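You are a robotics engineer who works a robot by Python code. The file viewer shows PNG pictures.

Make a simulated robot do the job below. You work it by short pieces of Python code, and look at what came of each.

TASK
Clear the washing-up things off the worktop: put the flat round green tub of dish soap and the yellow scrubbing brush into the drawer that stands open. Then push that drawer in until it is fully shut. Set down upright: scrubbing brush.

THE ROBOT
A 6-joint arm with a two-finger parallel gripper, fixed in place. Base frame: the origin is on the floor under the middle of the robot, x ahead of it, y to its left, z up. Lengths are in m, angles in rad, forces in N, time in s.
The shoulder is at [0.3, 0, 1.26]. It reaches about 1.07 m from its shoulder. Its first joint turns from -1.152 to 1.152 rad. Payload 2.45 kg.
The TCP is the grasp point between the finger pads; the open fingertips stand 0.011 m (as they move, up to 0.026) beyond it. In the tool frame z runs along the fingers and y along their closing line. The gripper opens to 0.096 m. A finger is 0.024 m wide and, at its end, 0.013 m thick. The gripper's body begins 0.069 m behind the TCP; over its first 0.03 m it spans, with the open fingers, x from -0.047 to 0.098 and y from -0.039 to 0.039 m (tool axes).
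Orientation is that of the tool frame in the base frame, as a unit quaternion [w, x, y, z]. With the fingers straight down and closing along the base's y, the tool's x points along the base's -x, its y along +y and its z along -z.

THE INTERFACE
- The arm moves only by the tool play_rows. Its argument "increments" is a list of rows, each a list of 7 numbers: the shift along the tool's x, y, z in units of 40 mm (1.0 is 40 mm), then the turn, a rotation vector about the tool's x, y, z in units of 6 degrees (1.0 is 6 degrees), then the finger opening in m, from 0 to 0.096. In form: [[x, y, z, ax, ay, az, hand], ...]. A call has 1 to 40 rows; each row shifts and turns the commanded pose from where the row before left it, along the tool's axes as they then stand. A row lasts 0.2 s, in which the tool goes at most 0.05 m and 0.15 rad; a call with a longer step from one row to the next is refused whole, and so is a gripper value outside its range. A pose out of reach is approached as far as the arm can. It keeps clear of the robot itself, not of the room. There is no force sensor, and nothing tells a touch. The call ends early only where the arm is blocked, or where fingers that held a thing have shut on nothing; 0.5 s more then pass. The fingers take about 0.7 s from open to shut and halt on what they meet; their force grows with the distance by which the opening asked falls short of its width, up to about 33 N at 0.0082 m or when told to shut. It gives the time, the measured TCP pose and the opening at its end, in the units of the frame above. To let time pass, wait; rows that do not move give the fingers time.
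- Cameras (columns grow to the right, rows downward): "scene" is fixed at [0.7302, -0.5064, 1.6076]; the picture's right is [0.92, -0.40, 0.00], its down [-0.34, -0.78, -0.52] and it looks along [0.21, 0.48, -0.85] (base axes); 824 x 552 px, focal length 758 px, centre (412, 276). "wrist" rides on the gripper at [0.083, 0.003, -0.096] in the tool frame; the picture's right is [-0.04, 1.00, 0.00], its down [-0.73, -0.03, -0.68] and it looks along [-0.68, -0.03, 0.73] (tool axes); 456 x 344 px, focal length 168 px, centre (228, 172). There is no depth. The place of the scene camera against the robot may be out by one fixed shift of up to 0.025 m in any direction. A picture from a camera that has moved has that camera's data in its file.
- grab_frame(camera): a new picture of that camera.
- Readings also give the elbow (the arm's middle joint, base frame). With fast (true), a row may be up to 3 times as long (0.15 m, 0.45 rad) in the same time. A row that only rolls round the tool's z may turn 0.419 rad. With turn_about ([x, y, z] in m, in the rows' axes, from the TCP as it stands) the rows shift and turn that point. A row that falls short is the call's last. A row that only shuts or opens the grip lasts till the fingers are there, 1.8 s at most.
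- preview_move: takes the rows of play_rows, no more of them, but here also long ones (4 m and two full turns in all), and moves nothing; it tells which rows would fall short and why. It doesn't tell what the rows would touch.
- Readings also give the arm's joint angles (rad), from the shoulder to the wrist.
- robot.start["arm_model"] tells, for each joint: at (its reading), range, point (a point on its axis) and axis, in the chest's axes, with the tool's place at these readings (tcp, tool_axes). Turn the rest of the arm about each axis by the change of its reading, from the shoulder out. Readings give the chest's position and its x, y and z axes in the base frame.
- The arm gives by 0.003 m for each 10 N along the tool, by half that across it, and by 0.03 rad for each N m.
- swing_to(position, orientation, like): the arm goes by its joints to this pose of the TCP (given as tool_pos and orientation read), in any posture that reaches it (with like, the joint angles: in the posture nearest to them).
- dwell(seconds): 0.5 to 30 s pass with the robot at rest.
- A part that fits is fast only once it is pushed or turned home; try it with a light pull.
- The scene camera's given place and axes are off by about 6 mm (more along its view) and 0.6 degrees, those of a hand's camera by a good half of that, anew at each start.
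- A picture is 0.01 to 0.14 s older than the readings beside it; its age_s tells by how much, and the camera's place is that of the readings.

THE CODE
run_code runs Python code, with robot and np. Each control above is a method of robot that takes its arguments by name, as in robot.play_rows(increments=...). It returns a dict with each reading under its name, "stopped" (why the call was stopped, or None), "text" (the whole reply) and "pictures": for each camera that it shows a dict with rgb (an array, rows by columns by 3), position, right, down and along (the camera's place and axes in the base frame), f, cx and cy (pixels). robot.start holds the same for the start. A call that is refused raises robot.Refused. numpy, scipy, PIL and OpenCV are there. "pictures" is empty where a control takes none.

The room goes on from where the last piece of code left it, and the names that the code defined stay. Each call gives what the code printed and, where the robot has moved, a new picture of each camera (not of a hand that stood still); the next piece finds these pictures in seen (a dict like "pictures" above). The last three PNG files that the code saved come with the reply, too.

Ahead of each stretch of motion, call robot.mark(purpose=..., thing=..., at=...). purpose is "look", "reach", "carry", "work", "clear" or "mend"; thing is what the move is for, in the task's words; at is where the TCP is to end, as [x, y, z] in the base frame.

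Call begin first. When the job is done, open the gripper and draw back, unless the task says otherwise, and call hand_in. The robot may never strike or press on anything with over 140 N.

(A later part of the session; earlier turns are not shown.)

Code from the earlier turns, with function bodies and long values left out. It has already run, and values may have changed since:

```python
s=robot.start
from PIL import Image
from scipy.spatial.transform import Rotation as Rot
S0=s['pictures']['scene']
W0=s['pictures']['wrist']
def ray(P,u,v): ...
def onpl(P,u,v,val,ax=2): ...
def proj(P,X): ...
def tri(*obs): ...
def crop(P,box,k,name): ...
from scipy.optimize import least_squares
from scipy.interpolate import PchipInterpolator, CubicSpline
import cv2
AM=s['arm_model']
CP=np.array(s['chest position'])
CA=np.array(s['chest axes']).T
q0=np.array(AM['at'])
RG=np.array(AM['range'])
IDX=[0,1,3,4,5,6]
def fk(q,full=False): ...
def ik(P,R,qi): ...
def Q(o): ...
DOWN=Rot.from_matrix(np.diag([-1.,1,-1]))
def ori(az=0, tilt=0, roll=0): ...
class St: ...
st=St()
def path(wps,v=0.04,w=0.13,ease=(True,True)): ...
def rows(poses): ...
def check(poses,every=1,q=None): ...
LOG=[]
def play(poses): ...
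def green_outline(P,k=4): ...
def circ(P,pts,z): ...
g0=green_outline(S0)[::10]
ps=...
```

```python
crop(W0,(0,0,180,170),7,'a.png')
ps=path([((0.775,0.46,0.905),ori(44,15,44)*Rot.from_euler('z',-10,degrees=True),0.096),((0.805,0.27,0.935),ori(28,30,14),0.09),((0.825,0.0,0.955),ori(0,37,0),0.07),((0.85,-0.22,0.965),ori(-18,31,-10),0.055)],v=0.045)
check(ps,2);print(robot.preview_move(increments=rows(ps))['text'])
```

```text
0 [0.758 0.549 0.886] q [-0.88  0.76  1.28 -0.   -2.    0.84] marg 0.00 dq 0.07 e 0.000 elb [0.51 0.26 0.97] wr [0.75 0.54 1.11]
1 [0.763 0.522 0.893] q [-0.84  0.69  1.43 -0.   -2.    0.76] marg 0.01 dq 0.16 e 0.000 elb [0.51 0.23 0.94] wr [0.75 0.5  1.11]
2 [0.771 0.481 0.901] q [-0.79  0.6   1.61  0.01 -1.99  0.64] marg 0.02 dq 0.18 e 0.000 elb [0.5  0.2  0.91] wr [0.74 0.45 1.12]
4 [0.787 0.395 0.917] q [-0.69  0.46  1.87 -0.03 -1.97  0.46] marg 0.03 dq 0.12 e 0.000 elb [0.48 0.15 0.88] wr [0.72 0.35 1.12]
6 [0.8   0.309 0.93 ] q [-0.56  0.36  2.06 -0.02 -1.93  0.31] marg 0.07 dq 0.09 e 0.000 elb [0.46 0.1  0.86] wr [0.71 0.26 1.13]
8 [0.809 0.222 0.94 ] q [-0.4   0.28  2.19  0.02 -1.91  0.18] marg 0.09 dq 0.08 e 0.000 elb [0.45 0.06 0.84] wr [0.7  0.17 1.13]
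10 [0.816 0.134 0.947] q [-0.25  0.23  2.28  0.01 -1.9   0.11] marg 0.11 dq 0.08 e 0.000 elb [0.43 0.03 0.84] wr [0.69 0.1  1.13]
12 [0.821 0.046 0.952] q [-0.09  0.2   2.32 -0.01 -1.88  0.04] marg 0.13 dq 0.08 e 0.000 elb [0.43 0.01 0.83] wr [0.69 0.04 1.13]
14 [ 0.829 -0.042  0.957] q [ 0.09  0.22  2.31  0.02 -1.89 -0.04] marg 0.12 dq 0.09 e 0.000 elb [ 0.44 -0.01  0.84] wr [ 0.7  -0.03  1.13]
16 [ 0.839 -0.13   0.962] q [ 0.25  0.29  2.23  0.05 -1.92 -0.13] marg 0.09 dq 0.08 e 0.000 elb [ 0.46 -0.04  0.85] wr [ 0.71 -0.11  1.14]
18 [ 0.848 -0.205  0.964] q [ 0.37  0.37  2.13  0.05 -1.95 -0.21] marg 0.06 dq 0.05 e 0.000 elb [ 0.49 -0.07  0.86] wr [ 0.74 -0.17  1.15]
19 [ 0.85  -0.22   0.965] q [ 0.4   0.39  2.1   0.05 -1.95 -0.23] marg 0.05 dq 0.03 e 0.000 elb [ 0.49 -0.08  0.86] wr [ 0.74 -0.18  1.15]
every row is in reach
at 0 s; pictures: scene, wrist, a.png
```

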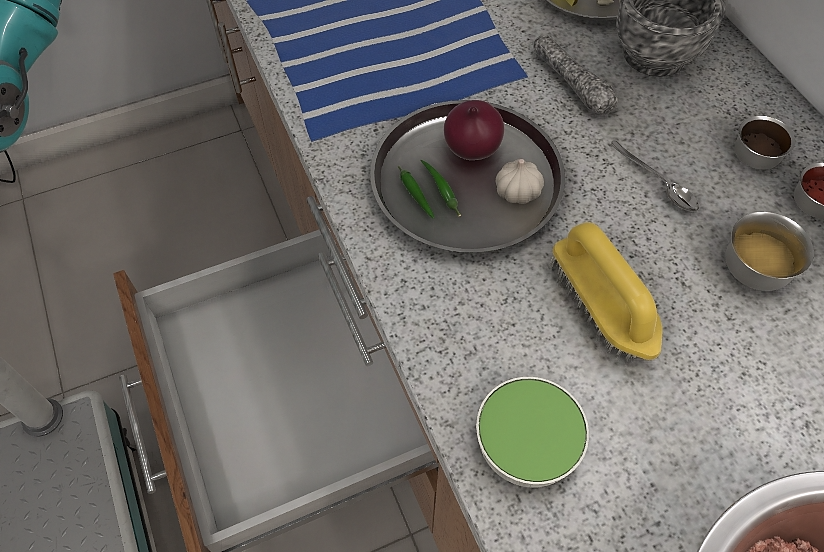

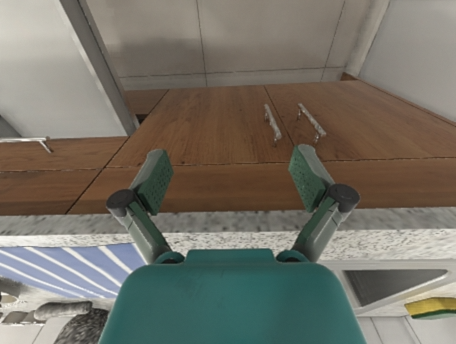

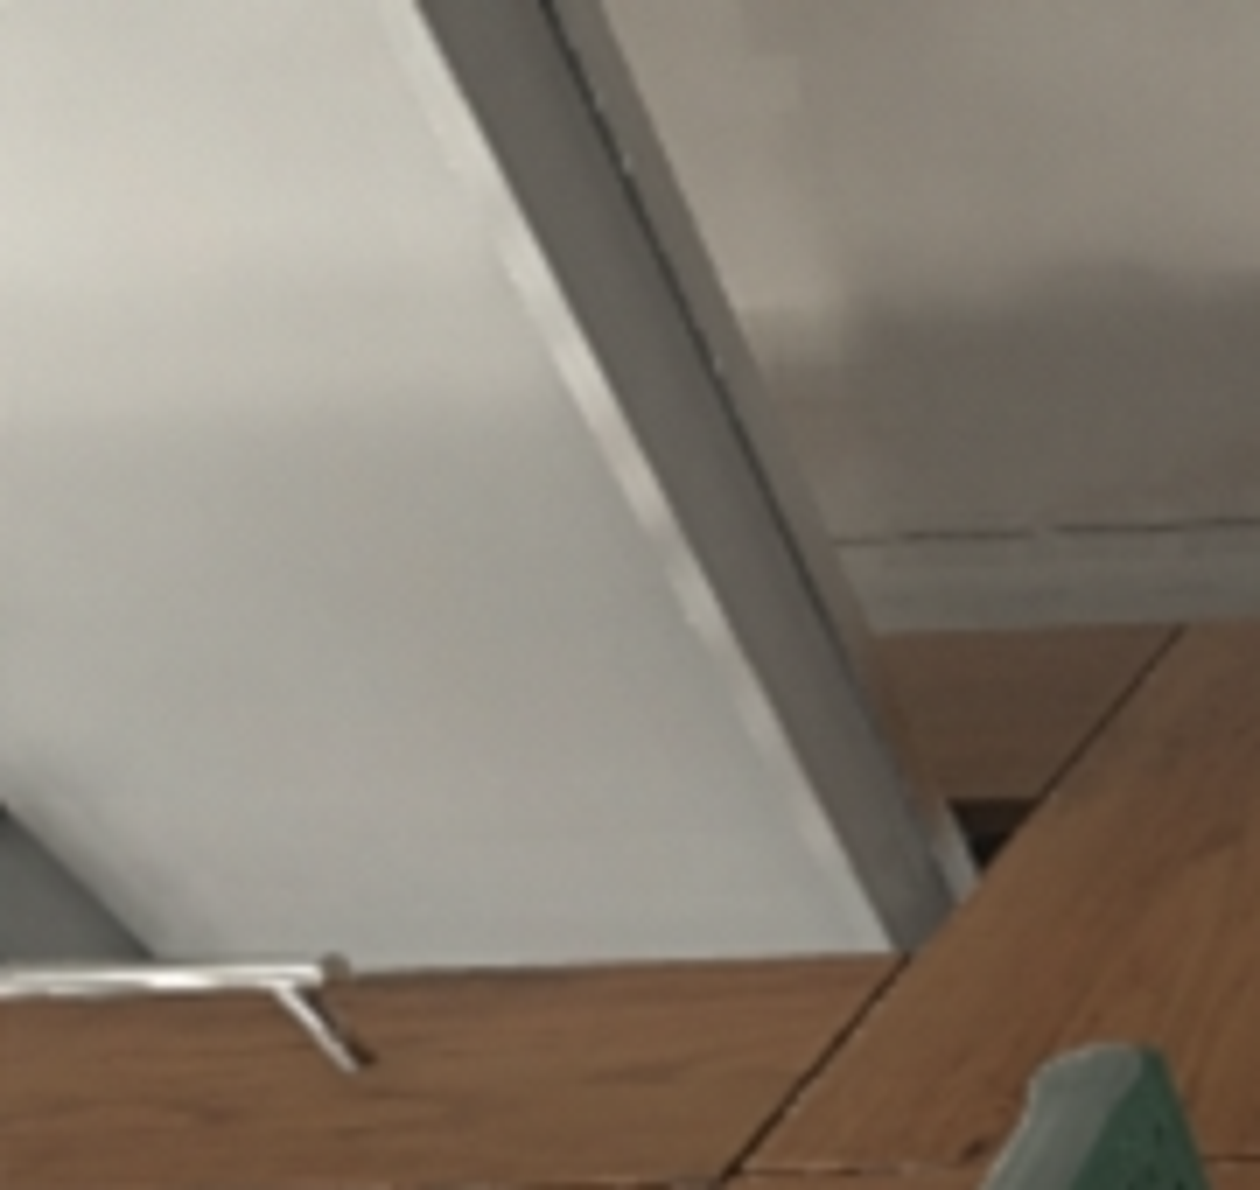

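```python
def plane(P,a,b):
    o,d1=ray(P,*a);_,d2=ray(P,*b);n=np.cross(d1,d2);n/=np.linalg.norm(n);return n,n@o
def hit(P,uv,pl):
    o,d=ray(P,*uv);return o+d*(pl[1]-pl[0]@o)/(pl[0]@d)
pl=plane(W0,(415/7,0),(895/7,950/7))
cs=lambda u,v:(90+u/4,220+v/4)
print('far wall top',hit(S0,cs(185,292),pl),hit(S0,cs(915,40),pl))
robot.mark(purpose='reach',thing='tub of dish soap',at=[0.85,-0.22,0.965])
r=play(ps)
```

```text
far wall top [0.56562785 0.25154287 0.52878222] [0.88428989 0.25140735 0.52745488]
time_s: 5.2
tool_pos: [0.8489, -0.2205, 0.963]
orientation: [0.26, 0.069, 0.961, -0.064]
finger_gap: 0.0545
joint angles: [0.401, 0.386, 0.0, 2.112, 0.052, -1.955, -0.227]
elbow: [0.4897, -0.0829, 0.8643]
joints allow a turn about the tool's z of: [3.142, -2.793]
chest position: [0.3011, -0.0006, 1.2593]
chest axes: [[1.0, 0.0, -0.0018], [0.0, 1.0, 0.0002], [0.0018, -0.0002, 1.0]]
stopped None err [-0.0011 -0.0005 -0.002 ] [ 0.002 -0.002 -0.003]
at 5 s; pictures: scene, wrist
```

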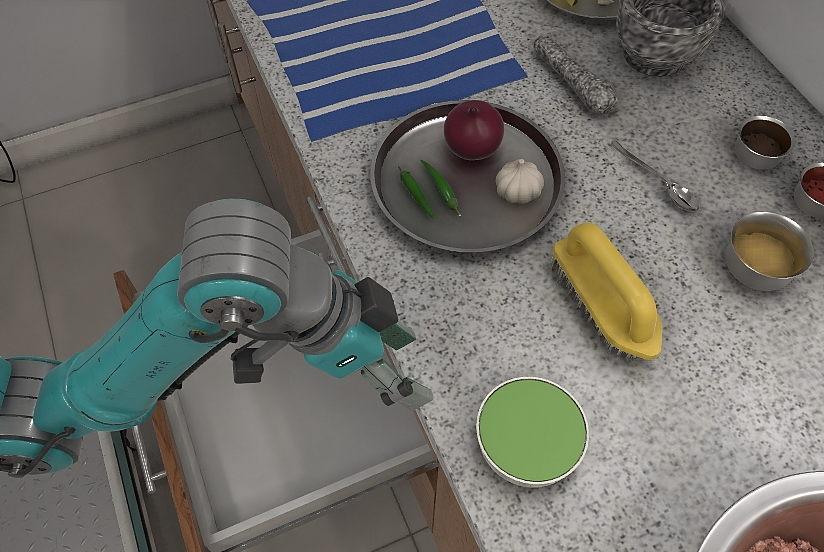

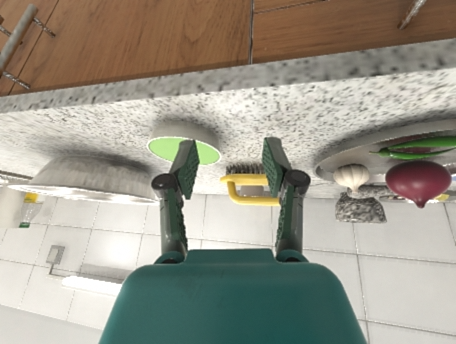

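```python
def avg(cam,n=6):
    fs=[robot.grab_frame(camera=cam)['pictures'][cam] for _ in range(n)]
    P=dict(fs[-1]);P['rgb']=np.mean([f['rgb'] for f in fs],0).round().astype(np.uint8);return P
S1=avg('scene');W1=avg('wrist')
print({k:v for k,v in W1.items() if k!='rgb'})
crop(W1,(130,100,300,215),9,'a.png')
crop(W1,(300,100,456,230),9,'b.png')
crop(S1,(170,180,460,430),5,'c.png')
print(proj(S1,r['tool_pos']))
```

```text
{'position': array([ 0.7306, -0.1931,  1.0032]), 'right': array([ 0.1975,  0.9782, -0.0642]), 'down': array([0.2872, 0.0049, 0.9578]), 'along': array([ 0.9373, -0.2076, -0.2799]), 'f': 168.5, 'cx': 228.0, 'cy': 172.0, 'age_s': 0.05}
[406.0907268  354.06326808]
at 5 s; pictures: a.png, b.png, c.png
```

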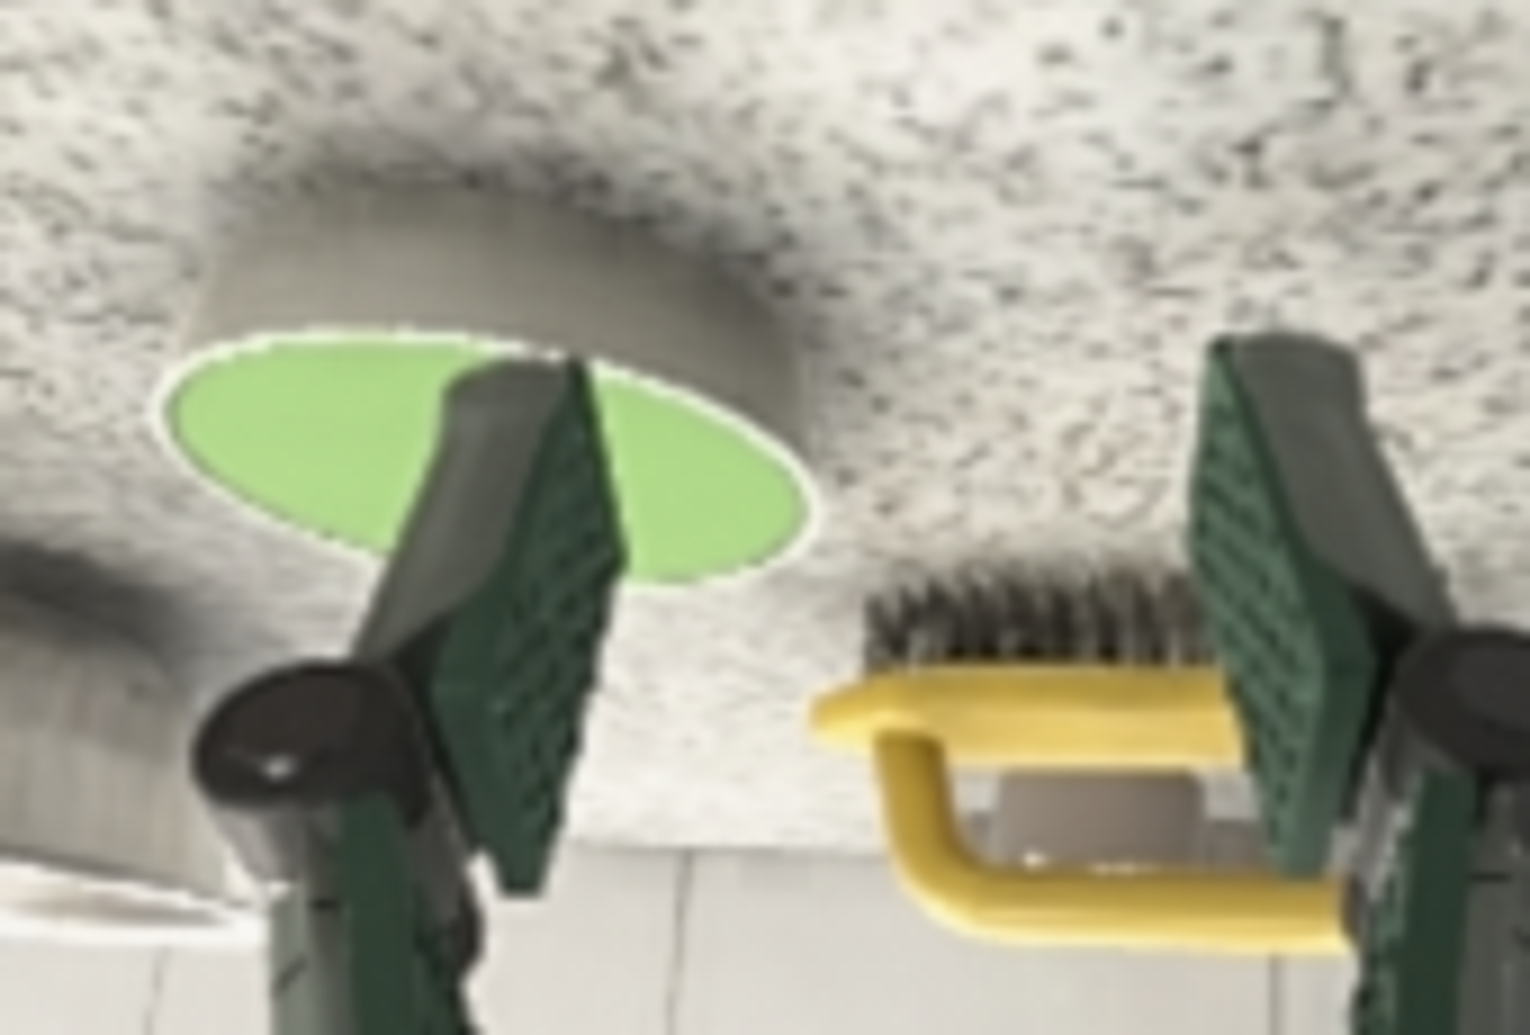

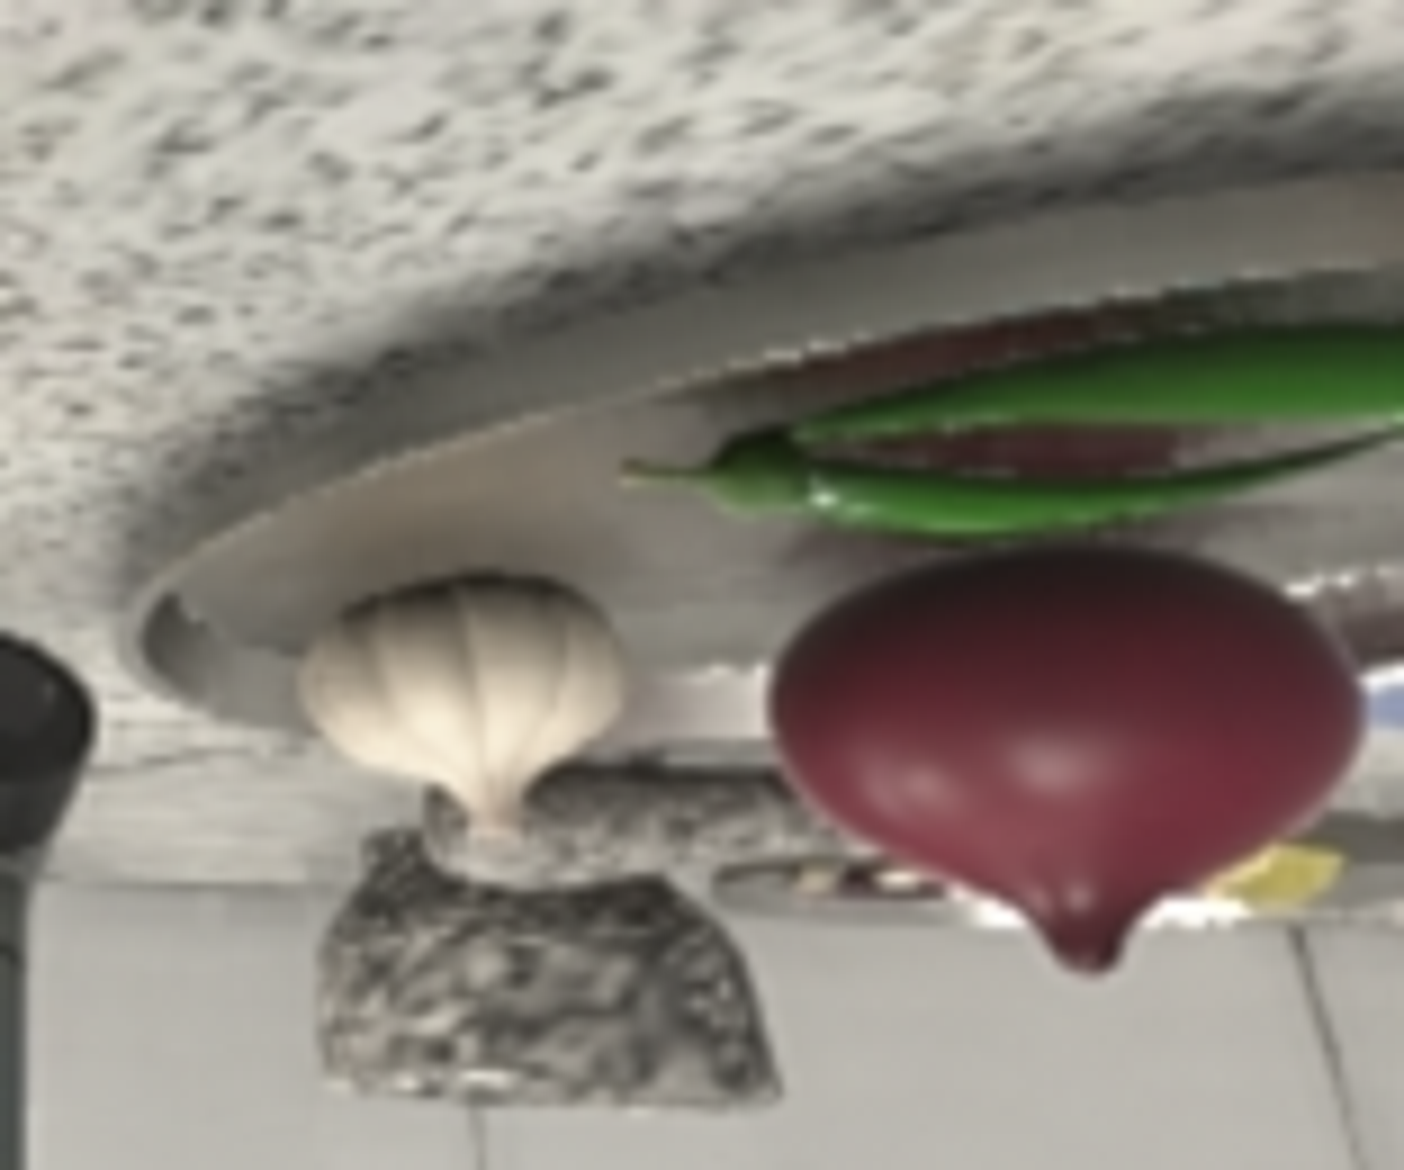

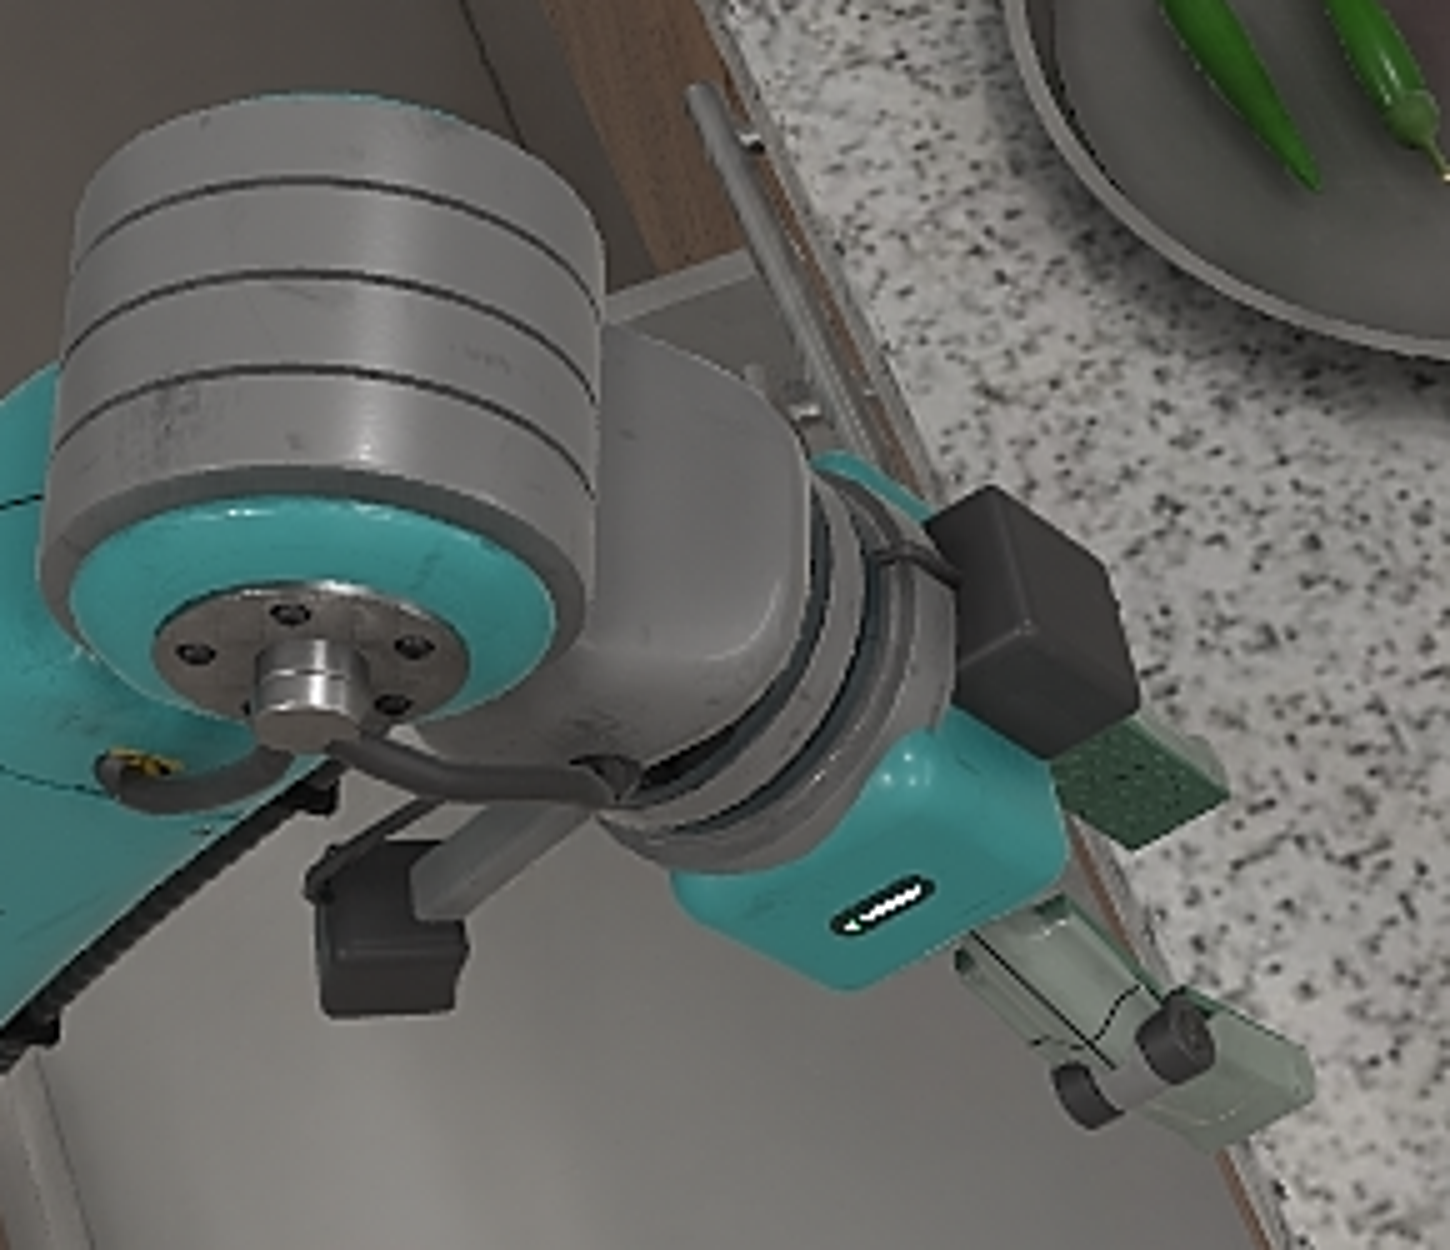

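```python
VIEW={'S':(S0,None),'W0':(W0,(np.array(s['tool_pos']),Q(s['orientation']))),'W1':(W1,(np.array(r['tool_pos']),Q(r['orientation'])))}
a1=lambda u,v:(130+u/9,100+v/9); b1=lambda u,v:(300+u/9,100+v/9); c1=lambda u,v:(170+u/5,180+v/5)
# point observations
PT={'garlic':[('S',521,162),('W1',*b1(495,835))],'onion':[('S',473.5,108),('W1',*b1(1092,965))],
 'chtip':[('S',280+920/6,170+288/6),('W1',*b1(790,432))],'chstem':[('S',459.7,215.7),('W1',*b1(622,470))],
 't3':[('S',282.8,65),('W0',27,247)],'t4':[('S',273.3,40.8),('W0',66,247.9)],'t5':[('S',260.3,18.3),('W0',101.4,246)],
 'tile':[('S',241,130.5),('W0',325,67.3)]}
FING=[('W1','W1',(0.012,-0.0272),'zt',a1(578,358)),('W1','W1',(-0.012,-0.0272),'zt',a1(627,555)),('W1','W1',(0.012,0.0272),'zt',a1(1213,345)),('W1','W1',(-0.012,0.0272),'zt',a1(1190,540)),
 ('S','W1',(-0.012,0.0272),'zt',c1(1228,793)),('S','W1',(0.012,0.0272),'zt',c1(1135,849)),
 ('W0','W0',(0.012,-0.048),0.011,(495/3,449/3)),('W0','W0',(-0.012,-0.048),0.011,(521/3,517/3)),('W0','W0',(0.012,0.048),0.011,(886/3,437/3)),('W0','W0',(-0.012,0.048),0.011,(865/3,505/3))]
EDGE=[('W0',10,235.3),('W0',228,231.5),('W0',450,228),('S',200+185/6,0),('S',280+185/6,170),('S',280+735/6,170+1170/6),('S',450+130/7,510)]
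TUB=[('W1',*a1(u,v)) for u,v in [(168,415),(200,372),(280,343),(400,336),(480,346),(620,376),(700,410),(780,462),(806,512),(770,560),(680,580),(360,544),(280,510),(200,462)]]+[('S',u,v) for u,v in g0[::6]]
def camfix(P,T,x):
    P=dict(P);A=np.array([P['right'],P['down'],P['along']]).T
    if T is None: dp,dr=x[0:3],x[3:6]
    else: dp,dr=A@x[6:9],A@x[9:12]
    A=Rot.from_rotvec(dr).as_matrix()@A;P['position']=P['position']+dp;P['right'],P['down'],P['along']=A.T;return P
EXTRA=lambda C,x:[]
def ba():
    names=list(PT);X0=[tri(*[(VIEW[v][0],u,w) for v,u,w in PT[n]])[0] for n in names]
    def f(x):
        C={k:camfix(P,T,x) for k,(P,T) in VIEW.items()};zt,xe,h,tx,ty,tz,tr=x[12:19];X=x[19:].reshape(-1,3)
        R=[x[0:3]/0.013,x[3:6]/0.008,x[6:9]/0.003,x[9:12]/0.005]
        for n,Xn in zip(names,X):
            for v,u,w in PT[n]: R.append((proj(C[v],Xn)-(u,w))/0.7)
            if n in('t3','t4','t5'): R.append([(Xn[2]-h-0.003)/0.002])
            if n.startswith('tile'): R.append([Xn[2]/0.003])
        for v,tv,xy,z,uv in FING:
            p,Rt=VIEW[tv][1];R.append((proj(C[v],p+Rt.apply([*xy,zt if z=='zt' else z]))-uv)/1.5)
        for v,u,w in EDGE: R.append([(onpl(C[v],u,w,h)[0]-xe)/0.0012])
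        for v,u,w in TUB: R.append([(np.linalg.norm(onpl(C[v],u,w,tz)[:2]-(tx,ty))-tr)/0.0015])
        R+=EXTRA(C,x)
        return np.concatenate(R)
    o=least_squares(f,np.r_[np.zeros(12),0.022,0.85,0.88,0.94,-0.32,0.91,0.05,np.ravel(X0)],x_scale=0.01,loss='soft_l1',f_scale=2)
    sd=np.sqrt(np.diag(np.linalg.inv(o.jac.T@o.jac)))
    print('cam',o.x[:12].round(4));print('zt xe h tub',o.x[12:19].round(4),sd[12:19].round(4),'rms',o.fun.std().round(2),'max',np.abs(o.fun).max().round(1));return o
o=ba();XC=o.x
crop(W1,(0,0,456,140),4,'a.png')
```

```text
cam [ 0.0104  0.0061 -0.0057  0.0017  0.0013  0.0025 -0.0026 -0.0014  0.0012  0.0007 -0.0041  0.0002]
zt xe h tub [ 0.0216  0.8632  0.8759  0.9464 -0.3113  0.9088  0.0505] [0.0013 0.0012 0.0014 0.0013 0.001  0.001  0.0004] rms 0.4 max 1.4
at 5 s; pictures: a.png
```

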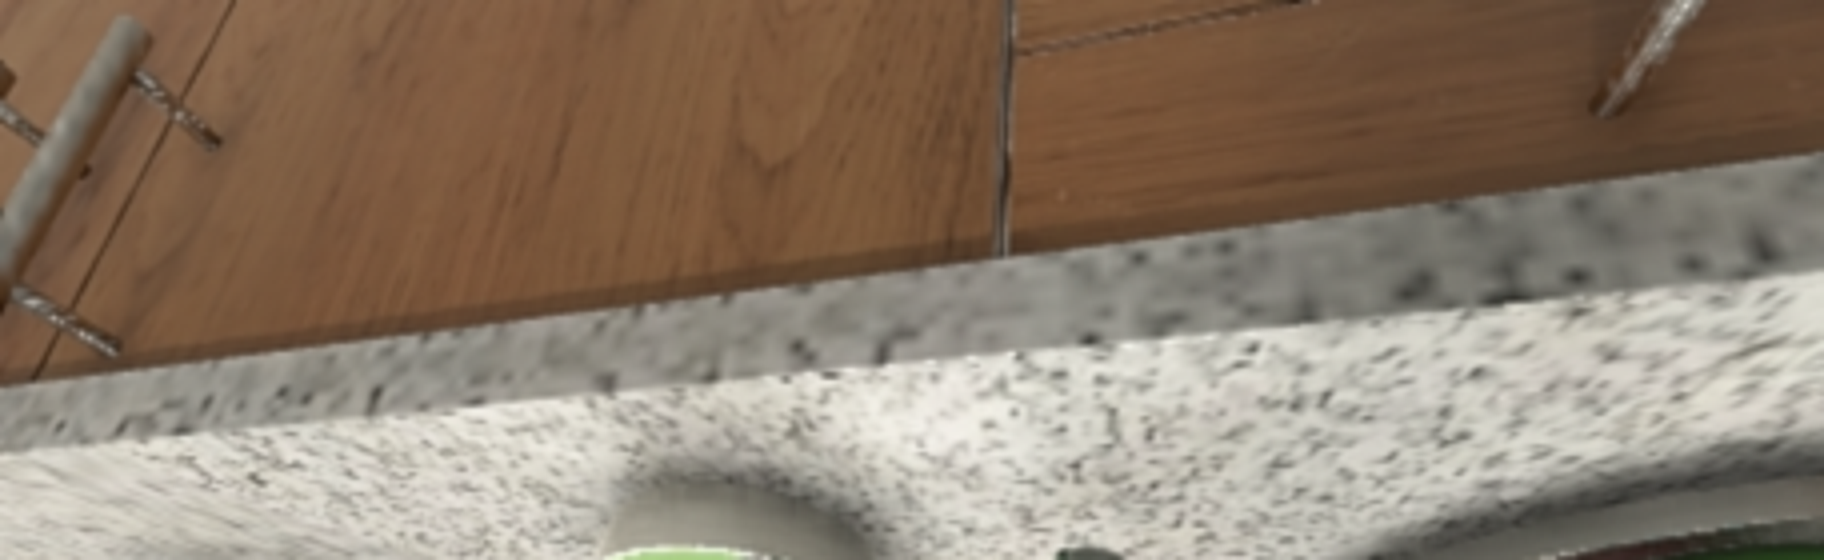

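```python
EDGE+=[('W1',1,112.3),('W1',228,90),('W1',455,67.3)]
o=ba();XC=o.x
def cams(): return {k:camfix(P,T,XC) for k,(P,T) in VIEW.items()}
C=cams();S=C['S'];h=XC[14];tc=XC[15:17]
print('bottom r W1',[np.linalg.norm(onpl(C['W1'],*a1(u,v),h)[:2]-tc).round(4) for u,v in [(270,200),(400,180),(550,205),(700,270),(780,335)]])
b0=lambda u,v:(450+u/7,350+v/7)
print('bottom r S',[np.linalg.norm(onpl(S,*b0(u,v),h)[:2]-tc).round(4) for u,v in [(300,850),(420,930),(570,965),(700,945)]])
print('rim r S',[np.linalg.norm(onpl(S,*b0(u,v),0.909)[:2]-tc).round(4) for u,v in [(185,530),(560,187),(972,600),(620,940)]])
a0=lambda u,v:(520+u/7,200+v/7)
plh=plane(C['W1'],a1(1000,908),a1(1330,914))
print('handle axis',[hit(S,a0(u,v),plh).round(4) for u,v in [(480,245),(560,350),(690,535),(810,690)]])
print('handle sides',[onpl(S,*a0(u,v),0.945).round(4) for u,v in [(570,465),(700,375),(720,680),(850,585)]])
print('brush tip',tri((S,*a0(945,1095)),(C['W1'],*a1(810,715))))
print('brush plate',[onpl(S,*a0(u,v),0.905).round(4) for u,v in [(245,335),(330,268),(420,640),(600,910),(950,1085),(997,900),(395,340),(845,935)]])
pl=plane(C['W0'],(415/7,0),(895/7,950/7))
print('far wall top',hit(S,cs(185,292),pl),hit(S,cs(915,40),pl))
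zw=hit(S,cs(915,40),pl)[2]
inn=[onpl(S,*cs(u,v),zw).round(4) for u,v in [(212,310),(925,57),(482,1257),(1345,897)]];print('inner top',inn)
print('floor',[onpl(S,*cs(u,v),inn[0][1],1).round(4) for u,v in [(265,388),(915,160)]],onpl(C['W0'],0,800/7,inn[3][1],1),onpl(C['W0'],160/7,960/7,inn[3][1],1))
for xf in (0.89,0.9,0.91):
    print(xf,[onpl(C['W0'],u/7,v/7,xf,0).round(3) for u,v in [(730,1170),(910,953),(1040,798),(362,1065)]],[onpl(C['W1'],u/4,v/4,xf,0).round(3) for u,v in [(1008,55),(1605,110),(115,350)]],onpl(S,*cs(1178,497),xf,0).round(3))
```

```text
cam [ 0.0092  0.0057 -0.0037  0.0014  0.0003  0.0027 -0.0027 -0.0013  0.0002 -0.     -0.0036 -0.0003]
zt xe h tub [ 0.0214  0.863   0.8768  0.9464 -0.3115  0.909   0.0506] [0.0013 0.0012 0.0012 0.0013 0.001  0.001  0.0004] rms 0.41 max 1.5
bottom r W1 [np.float64(0.0449), np.float64(0.0395), np.float64(0.0355), np.float64(0.0363), np.float64(0.0438)]
bottom r S [np.float64(0.0486), np.float64(0.0477), np.float64(0.0477), np.float64(0.0482)]
rim r S [np.float64(0.0536), np.float64(0.0538), np.float64(0.0536), np.float64(0.0536)]
handle axis [array([ 1.0843, -0.1627,  0.9575]), array([ 1.0854, -0.1837,  0.9579]), array([ 1.0856, -0.2189,  0.9586]), array([ 1.0873, -0.2477,  0.9591])]
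handle sides [array([ 1.0832, -0.1955,  0.945 ]), array([ 1.109 , -0.1895,  0.945 ]), array([ 1.084 , -0.2356,  0.945 ]), array([ 1.1097, -0.2294,  0.945 ])]
brush tip (array([ 1.0942, -0.2949,  0.9116]), [0.0007, 0.0007])
brush plate [array([ 1.0695, -0.1355,  0.905 ]), array([ 1.0882, -0.1296,  0.905 ]), array([ 1.0667, -0.1952,  0.905 ]), array([ 1.0678, -0.2462,  0.905 ]), array([ 1.0995, -0.2911,  0.905 ]), array([ 1.1226, -0.2682,  0.905 ]), array([ 1.0908, -0.1457,  0.905 ]), array([ 1.0988, -0.2642,  0.905 ])]
far wall top [0.57380164 0.25220761 0.53485784] [0.88973162 0.25212469 0.53459373]
inner top [array([0.582 , 0.2396, 0.5346]), array([0.8907, 0.242 , 0.5346]), array([ 0.5819, -0.168 ,  0.5346]), array([ 0.9046, -0.1692,  0.5346])]
floor [array([0.584 , 0.2396, 0.4667]), array([0.8774, 0.2396, 0.4648])] [ 0.86778823 -0.1692      0.46466802] [ 0.950909   -0.1692      0.46417459]
0.89 [array([0.89 , 0.297, 0.715]), array([0.89 , 0.297, 0.591]), array([0.89 , 0.298, 0.455]), array([0.89 , 0.135, 0.653])] [array([ 0.89 , -0.213,  0.728]), array([ 0.89 , -0.055,  0.793]), array([ 0.89 , -0.591,  0.805])] [ 0.89  -0.055  0.662]
0.9 [array([0.9  , 0.285, 0.703]), array([0.9  , 0.285, 0.574]), array([0.9  , 0.286, 0.431]), array([0.9  , 0.115, 0.639])] [array([ 0.9  , -0.215,  0.711]), array([ 0.9  , -0.046,  0.78 ]), array([ 0.9  , -0.616,  0.793])] [ 0.9   -0.026  0.6  ]
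0.91 [array([0.91 , 0.273, 0.691]), array([0.91 , 0.273, 0.556]), array([0.91 , 0.273, 0.407]), array([0.91 , 0.095, 0.624])] [array([ 0.91 , -0.216,  0.694]), array([ 0.91 , -0.037,  0.767]), array([ 0.91 , -0.64 ,  0.781])] [0.91  0.004 0.537]
at 5 s; pictures: none, as the robot has not moved
```

```python
st.p=np.array(r['tool_pos'])*0.5+st.p*0.5
RD=ori(0,7,0)
ps=path([((0.945,-0.285,0.965),ori(-12,17,-8),0.055),((1.008,-0.309,0.952),ori(0,8,0),0.055),((1.017,-0.3115,0.932),RD,0.055),((1.017,-0.3115,0.910),RD,0.055)],v=0.035)
q=check(ps,2)
for P,R in [((0.932,-0.3115,0.910),RD),((0.94,-0.3115,0.95),ori(0,16,0))]: q=check([(np.array(P),R,0)],q=q)
for roll in (90,-90):
    print(roll);qq=q
    for P,R in [((0.85,-0.31,0.98),ori(0,50,roll/2)),((0.78,-0.3115,0.893),ori(0,90,roll)),((0.835,-0.3115,0.893),ori(0,90,roll)),((0.72,-0.15,0.88),ori(10,85,roll)),((0.72,0.05,0.7),ori(30,70,roll)),((0.78,0.11,0.523),ori(40,60,roll)),((0.78,-0.05,0.523),ori(-40,60,roll))]:
        qq=check([(np.array(P),R,0)],q=qq)
print(robot.preview_move(increments=rows(ps+[(np.array((0.932,-0.3115,0.910)),RD,0.055)]))['text'])
```

```text
0 [ 0.859 -0.229  0.964] q [ 0.4   0.42  2.05  0.05 -1.96 -0.24] marg 0.04 dq 0.06 e 0.000 elb [ 0.5  -0.09  0.87] wr [ 0.75 -0.2   1.16]
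2 [ 0.905 -0.263  0.965] q [ 0.43  0.57  1.82  0.07 -2.   -0.28] marg 0.01 dq 0.14 e 0.000 elb [ 0.55 -0.12  0.91] wr [ 0.82 -0.24  1.17]
3 [ 0.932 -0.278  0.965] q [ 0.44  0.66  1.66  0.07 -2.   -0.31] marg 0.01 dq 0.15 e 0.000 elb [ 0.58 -0.13  0.93] wr [ 0.86 -0.26  1.17]
4 [ 0.961 -0.292  0.964] q [ 0.44  0.76  1.49  0.07 -2.   -0.34] marg 0.01 dq 0.17 e 0.000 elb [ 0.6  -0.14  0.96] wr [ 0.91 -0.28  1.18]
6 [ 1.014 -0.311  0.943] q [ 0.42  0.93  1.09  0.06 -1.91 -0.4 ] marg 0.10 dq 0.19 e 0.000 elb [ 0.65 -0.16  1.03] wr [ 0.99 -0.31  1.16]
8 [ 1.017 -0.312  0.91 ] q [ 0.42  0.91  1.05  0.05 -1.84 -0.41] marg 0.16 dq 0.02 e 0.000 elb [ 0.64 -0.15  1.02] wr [ 0.99 -0.31  1.13]
0 [ 0.932 -0.312  0.91 ] q [ 0.47  0.72  1.41  0.06 -2.02 -0.44] marg -0.02 dq 0.36 e 0.000 elb [ 0.59 -0.15  0.95] wr [ 0.9  -0.31  1.13]
0 [ 0.94  -0.312  0.95 ] q [ 0.49  0.71  1.52  0.14 -1.99 -0.42] marg 0.02 dq 0.11 e 0.000 elb [ 0.58 -0.15  0.95] wr [ 0.88 -0.31  1.16]
90
0 [ 0.85 -0.31  0.98] q [ 0.68  0.36  2.04  0.51 -1.65  0.35] marg 0.36 dq 0.76 e 0.000 elb [ 0.45 -0.12  0.86] wr [ 0.68 -0.31  1.12]
0 [ 0.78  -0.312  0.893] q [ 0.88 -0.05  1.93  1.33 -0.91  0.39] marg 0.24 dq 0.82 e 0.000 elb [ 0.31 -0.01  0.81] wr [ 0.56 -0.31  0.89]
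0 [ 0.835 -0.312  0.893] q [ 0.78  0.03  1.84  1.28 -0.82  0.41] marg 0.34 dq 0.10 e 0.000 elb [ 0.34 -0.04  0.82] wr [ 0.61 -0.31  0.89]
0 [ 0.72 -0.15  0.88] q [ 0.75 -0.35  2.2   1.26 -0.98  0.41] marg 0.36 dq 0.37 e 0.000 elb [0.22 0.08 0.83] wr [ 0.5  -0.19  0.9 ]
0 [0.72 0.05 0.7 ] q [ 0.22 -0.42  1.94  1.12 -0.78  0.29] marg 0.62 dq 0.53 e 0.000 elb [0.16 0.03 0.84] wr [ 0.54 -0.05  0.78]
0 [0.78  0.11  0.523] q [ 0.04 -0.14  1.34  1.18 -0.68  0.06] marg 1.08 dq 0.60 e 0.000 elb [0.28 0.   0.81] wr [ 0.63 -0.01  0.63]
0 [ 0.78  -0.05   0.523] q [-0.22 -0.12  1.32  1.96  0.83  0.03] marg 0.90 dq 1.51 e 0.000 elb [ 0.29 -0.    0.81] wr [0.63 0.07 0.63]
-90
0 [ 0.85 -0.31  0.98] q [ 0.68  0.36  2.04  0.51 -1.65 -1.23] marg 0.36 dq 0.81 e 0.000 elb [ 0.45 -0.12  0.86] wr [ 0.68 -0.31  1.12]
0 [ 0.78  -0.312  0.893] q [ 0.88 -0.05  1.93  1.33 -0.91 -2.75] marg 0.24 dq 1.53 e 0.000 elb [ 0.31 -0.01  0.81] wr [ 0.56 -0.31  0.89]
0 [ 0.835 -0.312  0.893] q [ 0.78  0.03  1.84  1.28 -0.82 -2.73] marg 0.27 dq 0.10 e 0.000 elb [ 0.34 -0.04  0.82] wr [ 0.61 -0.31  0.89]
0 [ 0.72 -0.15  0.88] q [ 0.75 -0.35  2.2   1.26 -0.98 -2.73] marg 0.27 dq 0.37 e 0.000 elb [0.22 0.08 0.83] wr [ 0.5  -0.19  0.9 ]
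0 [0.72 0.05 0.7 ] q [ 0.22 -0.42  1.94  1.12 -0.78 -2.85] marg 0.15 dq 0.53 e 0.000 elb [0.16 0.03 0.84] wr [ 0.54 -0.05  0.78]
0 [0.78  0.11  0.523] q [ 0.04 -0.14  1.34  1.18 -0.68 -3.09] marg -0.08 dq 0.60 e 0.000 elb [0.28 0.   0.81] wr [ 0.63 -0.01  0.63]
0 [ 0.78  -0.05   0.523] q [-0.22 -0.12  1.32  1.96  0.83 -3.11] marg -0.11 dq 1.51 e 0.000 elb [ 0.29 -0.    0.81] wr [0.63 0.07 0.63]
would fall short: row 10 (row 10: joint 5 at its end (1 is at the shoulder); short by 0.01 m and 0.0 rad; no clear posture reaches the last pose from here; it does with the tool turned by [-0.262, 0.0, -0.035] rad about the base axes)
at 5 s; pictures: scene, wrist
```

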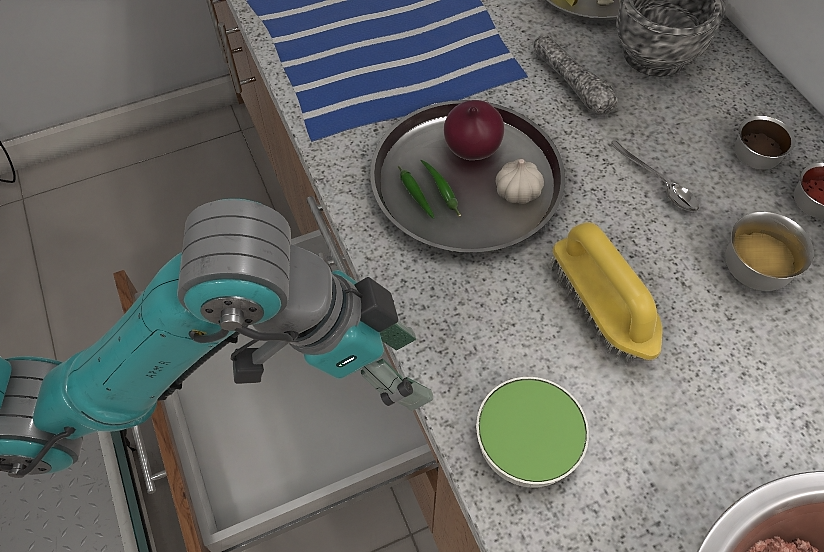

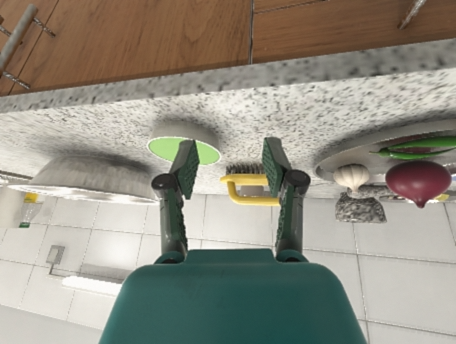

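```python
RD=ori(0,11,0)
ps=path([((0.945,-0.285,0.963),ori(-12,20,-8),0.055),((1.008,-0.309,0.952),ori(0,12,0),0.055),((1.017,-0.3115,0.932),RD,0.055),((1.017,-0.3115,0.909),RD,0.055)],v=0.03)
pv=robot.preview_move(increments=rows(ps+[(np.array((0.932,-0.3115,0.909)),RD,0.055)]))['text'];print(pv)
assert 'every row' in pv
robot.mark(purpose='reach',thing='tub of dish soap',at=[1.017,-0.3115,0.909])
r=play(ps)
S2=avg('scene');W2=avg('wrist');VIEW['W2']=(W2,(np.array(r['tool_pos']),Q(r['orientation'])))
crop(W2,(0,0,456,344),3,'a.png')
```

```text
every row is in reach
time_s: 7.6
tool_pos: [1.0164, -0.3103, 0.9083]
orientation: [0.095, -0.001, 0.995, 0.005]
finger_gap: 0.0545
joint angles: [0.435, 0.862, 0.0, 1.136, 0.093, -1.824, -0.407]
elbow: [0.6288, -0.1528, 1.0015]
joints allow a turn about the tool's z of: [3.316, -2.618]
chest position: [0.3014, -0.0008, 1.2592]
chest axes: [[1.0, 0.0, -0.002], [0.0, 1.0, 0.0004], [0.002, -0.0004, 1.0]]
stopped None err [-0.0006  0.0012 -0.0007] [0.01  0.002 0.003]
at 8 s; pictures: scene, wrist, a.png
```

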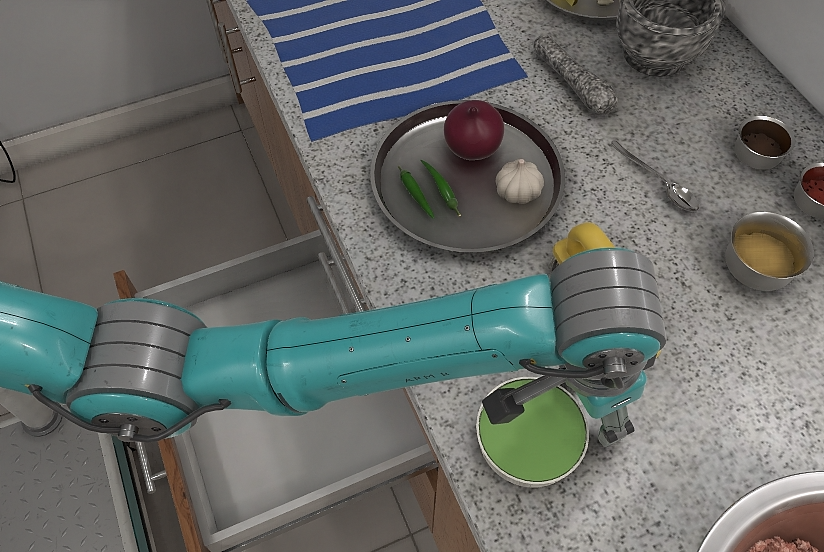

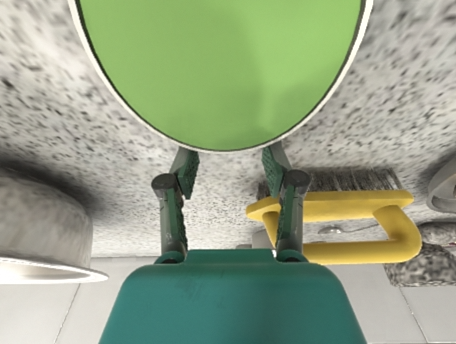

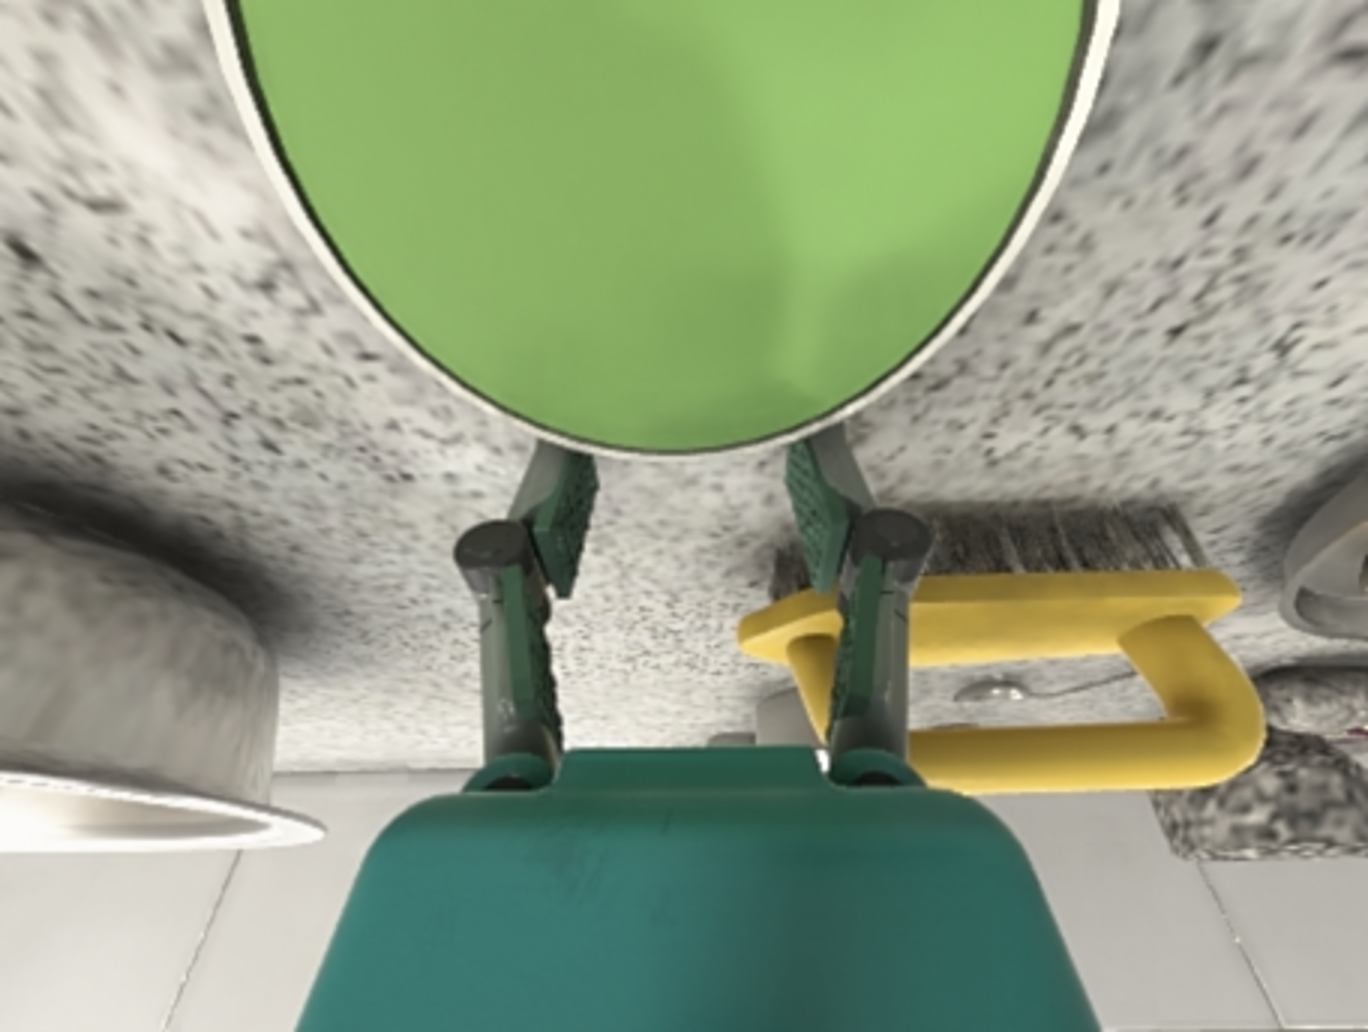

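```python
g2=[p for p in green_outline(W2) if p[1]>3]
TUB+=[('W2',u/3,v/3) for u,v in [(243,10),(270,110),(310,200),(380,305),(470,388),(570,436),(680,450),(780,430),(880,376),(970,285),(1035,170),(1083,20)]]
PT['btip']=[('S',*a0(945,1095)),('W1',*a1(810,715)),('W2',738/3,632/3)]
o=ba();XC=o.x;C=cams();S=C['S']
print('rim',circ(C['W2'],[(u/3,v/3) for u,v in [(207,5),(250,140),(320,258),(430,373),(560,443),(680,463),(800,433),(950,335),(1060,175),(1120,10)]],XC[17]))
plh=plane(C['W2'],(930/3,762/3),(1180/3,754/3))
print('handle axis',[hit(S,a0(u,v),plh).round(4) for u,v in [(500,250),(635,420),(785,632)]])
print('bristle foot',[onpl(C['W2'],u/3,v/3,XC[14]).round(4) for u,v in [(930,508),(1170,508)]])
```

```text
cam [ 0.0115  0.0041  0.0008  0.0002  0.0052  0.0026 -0.0023 -0.0006 -0.0002  0.0056 -0.0055 -0.0006]
zt xe h tub [ 0.0217  0.8622  0.8768  0.9467 -0.3128  0.9079  0.0507] [0.0013 0.0011 0.0012 0.0009 0.0006 0.0008 0.0003] rms 0.48 max 1.8
rim (array([ 0.9463, -0.313 ,  0.0541]), np.float64(0.0004))
handle axis [array([ 1.0884, -0.1645,  0.9547]), array([ 1.0912, -0.1984,  0.9546]), array([ 1.0919, -0.238 ,  0.9548])]
bristle foot [array([ 1.0635, -0.2267,  0.8768]), array([ 1.0686, -0.1388,  0.8768])]
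at 8 s; pictures: none, as the robot has not moved
```

```python
ps=path([((0.9355,-0.3135,0.909),RD,0.055)],v=0.012)
robot.mark(purpose='work',thing='tub of dish soap',at=[0.9355,-0.3135,0.909])
r=play(ps)
S3=avg('scene');W3=avg('wrist');VIEW['W3']=(W3,(np.array(r['tool_pos']),Q(r['orientation'])));C=cams()
crop(W3,(0,0,456,344),3,'a.png');crop(S3,(370,340,600,552),6,'b.png')
```

```text
time_s: 9.7
tool_pos: [0.9355, -0.3135, 0.908]
orientation: [0.097, -0.002, 0.995, 0.005]
finger_gap: 0.0545
joint angles: [0.49, 0.696, 0.0, 1.457, 0.108, -1.983, -0.44]
elbow: [0.5783, -0.1527, 0.9469]
joints allow a turn about the tool's z of: [3.316, -2.443]
chest position: [0.3012, -0.0008, 1.2592]
chest axes: [[1.0, 0.0, -0.0019], [0.0, 1.0, 0.0004], [0.0019, -0.0004, 1.0]]
stopped None err [ 0.     0.    -0.001] [ 0.01  -0.002  0.005]
at 10 s; pictures: scene, wrist, a.png, b.png
```

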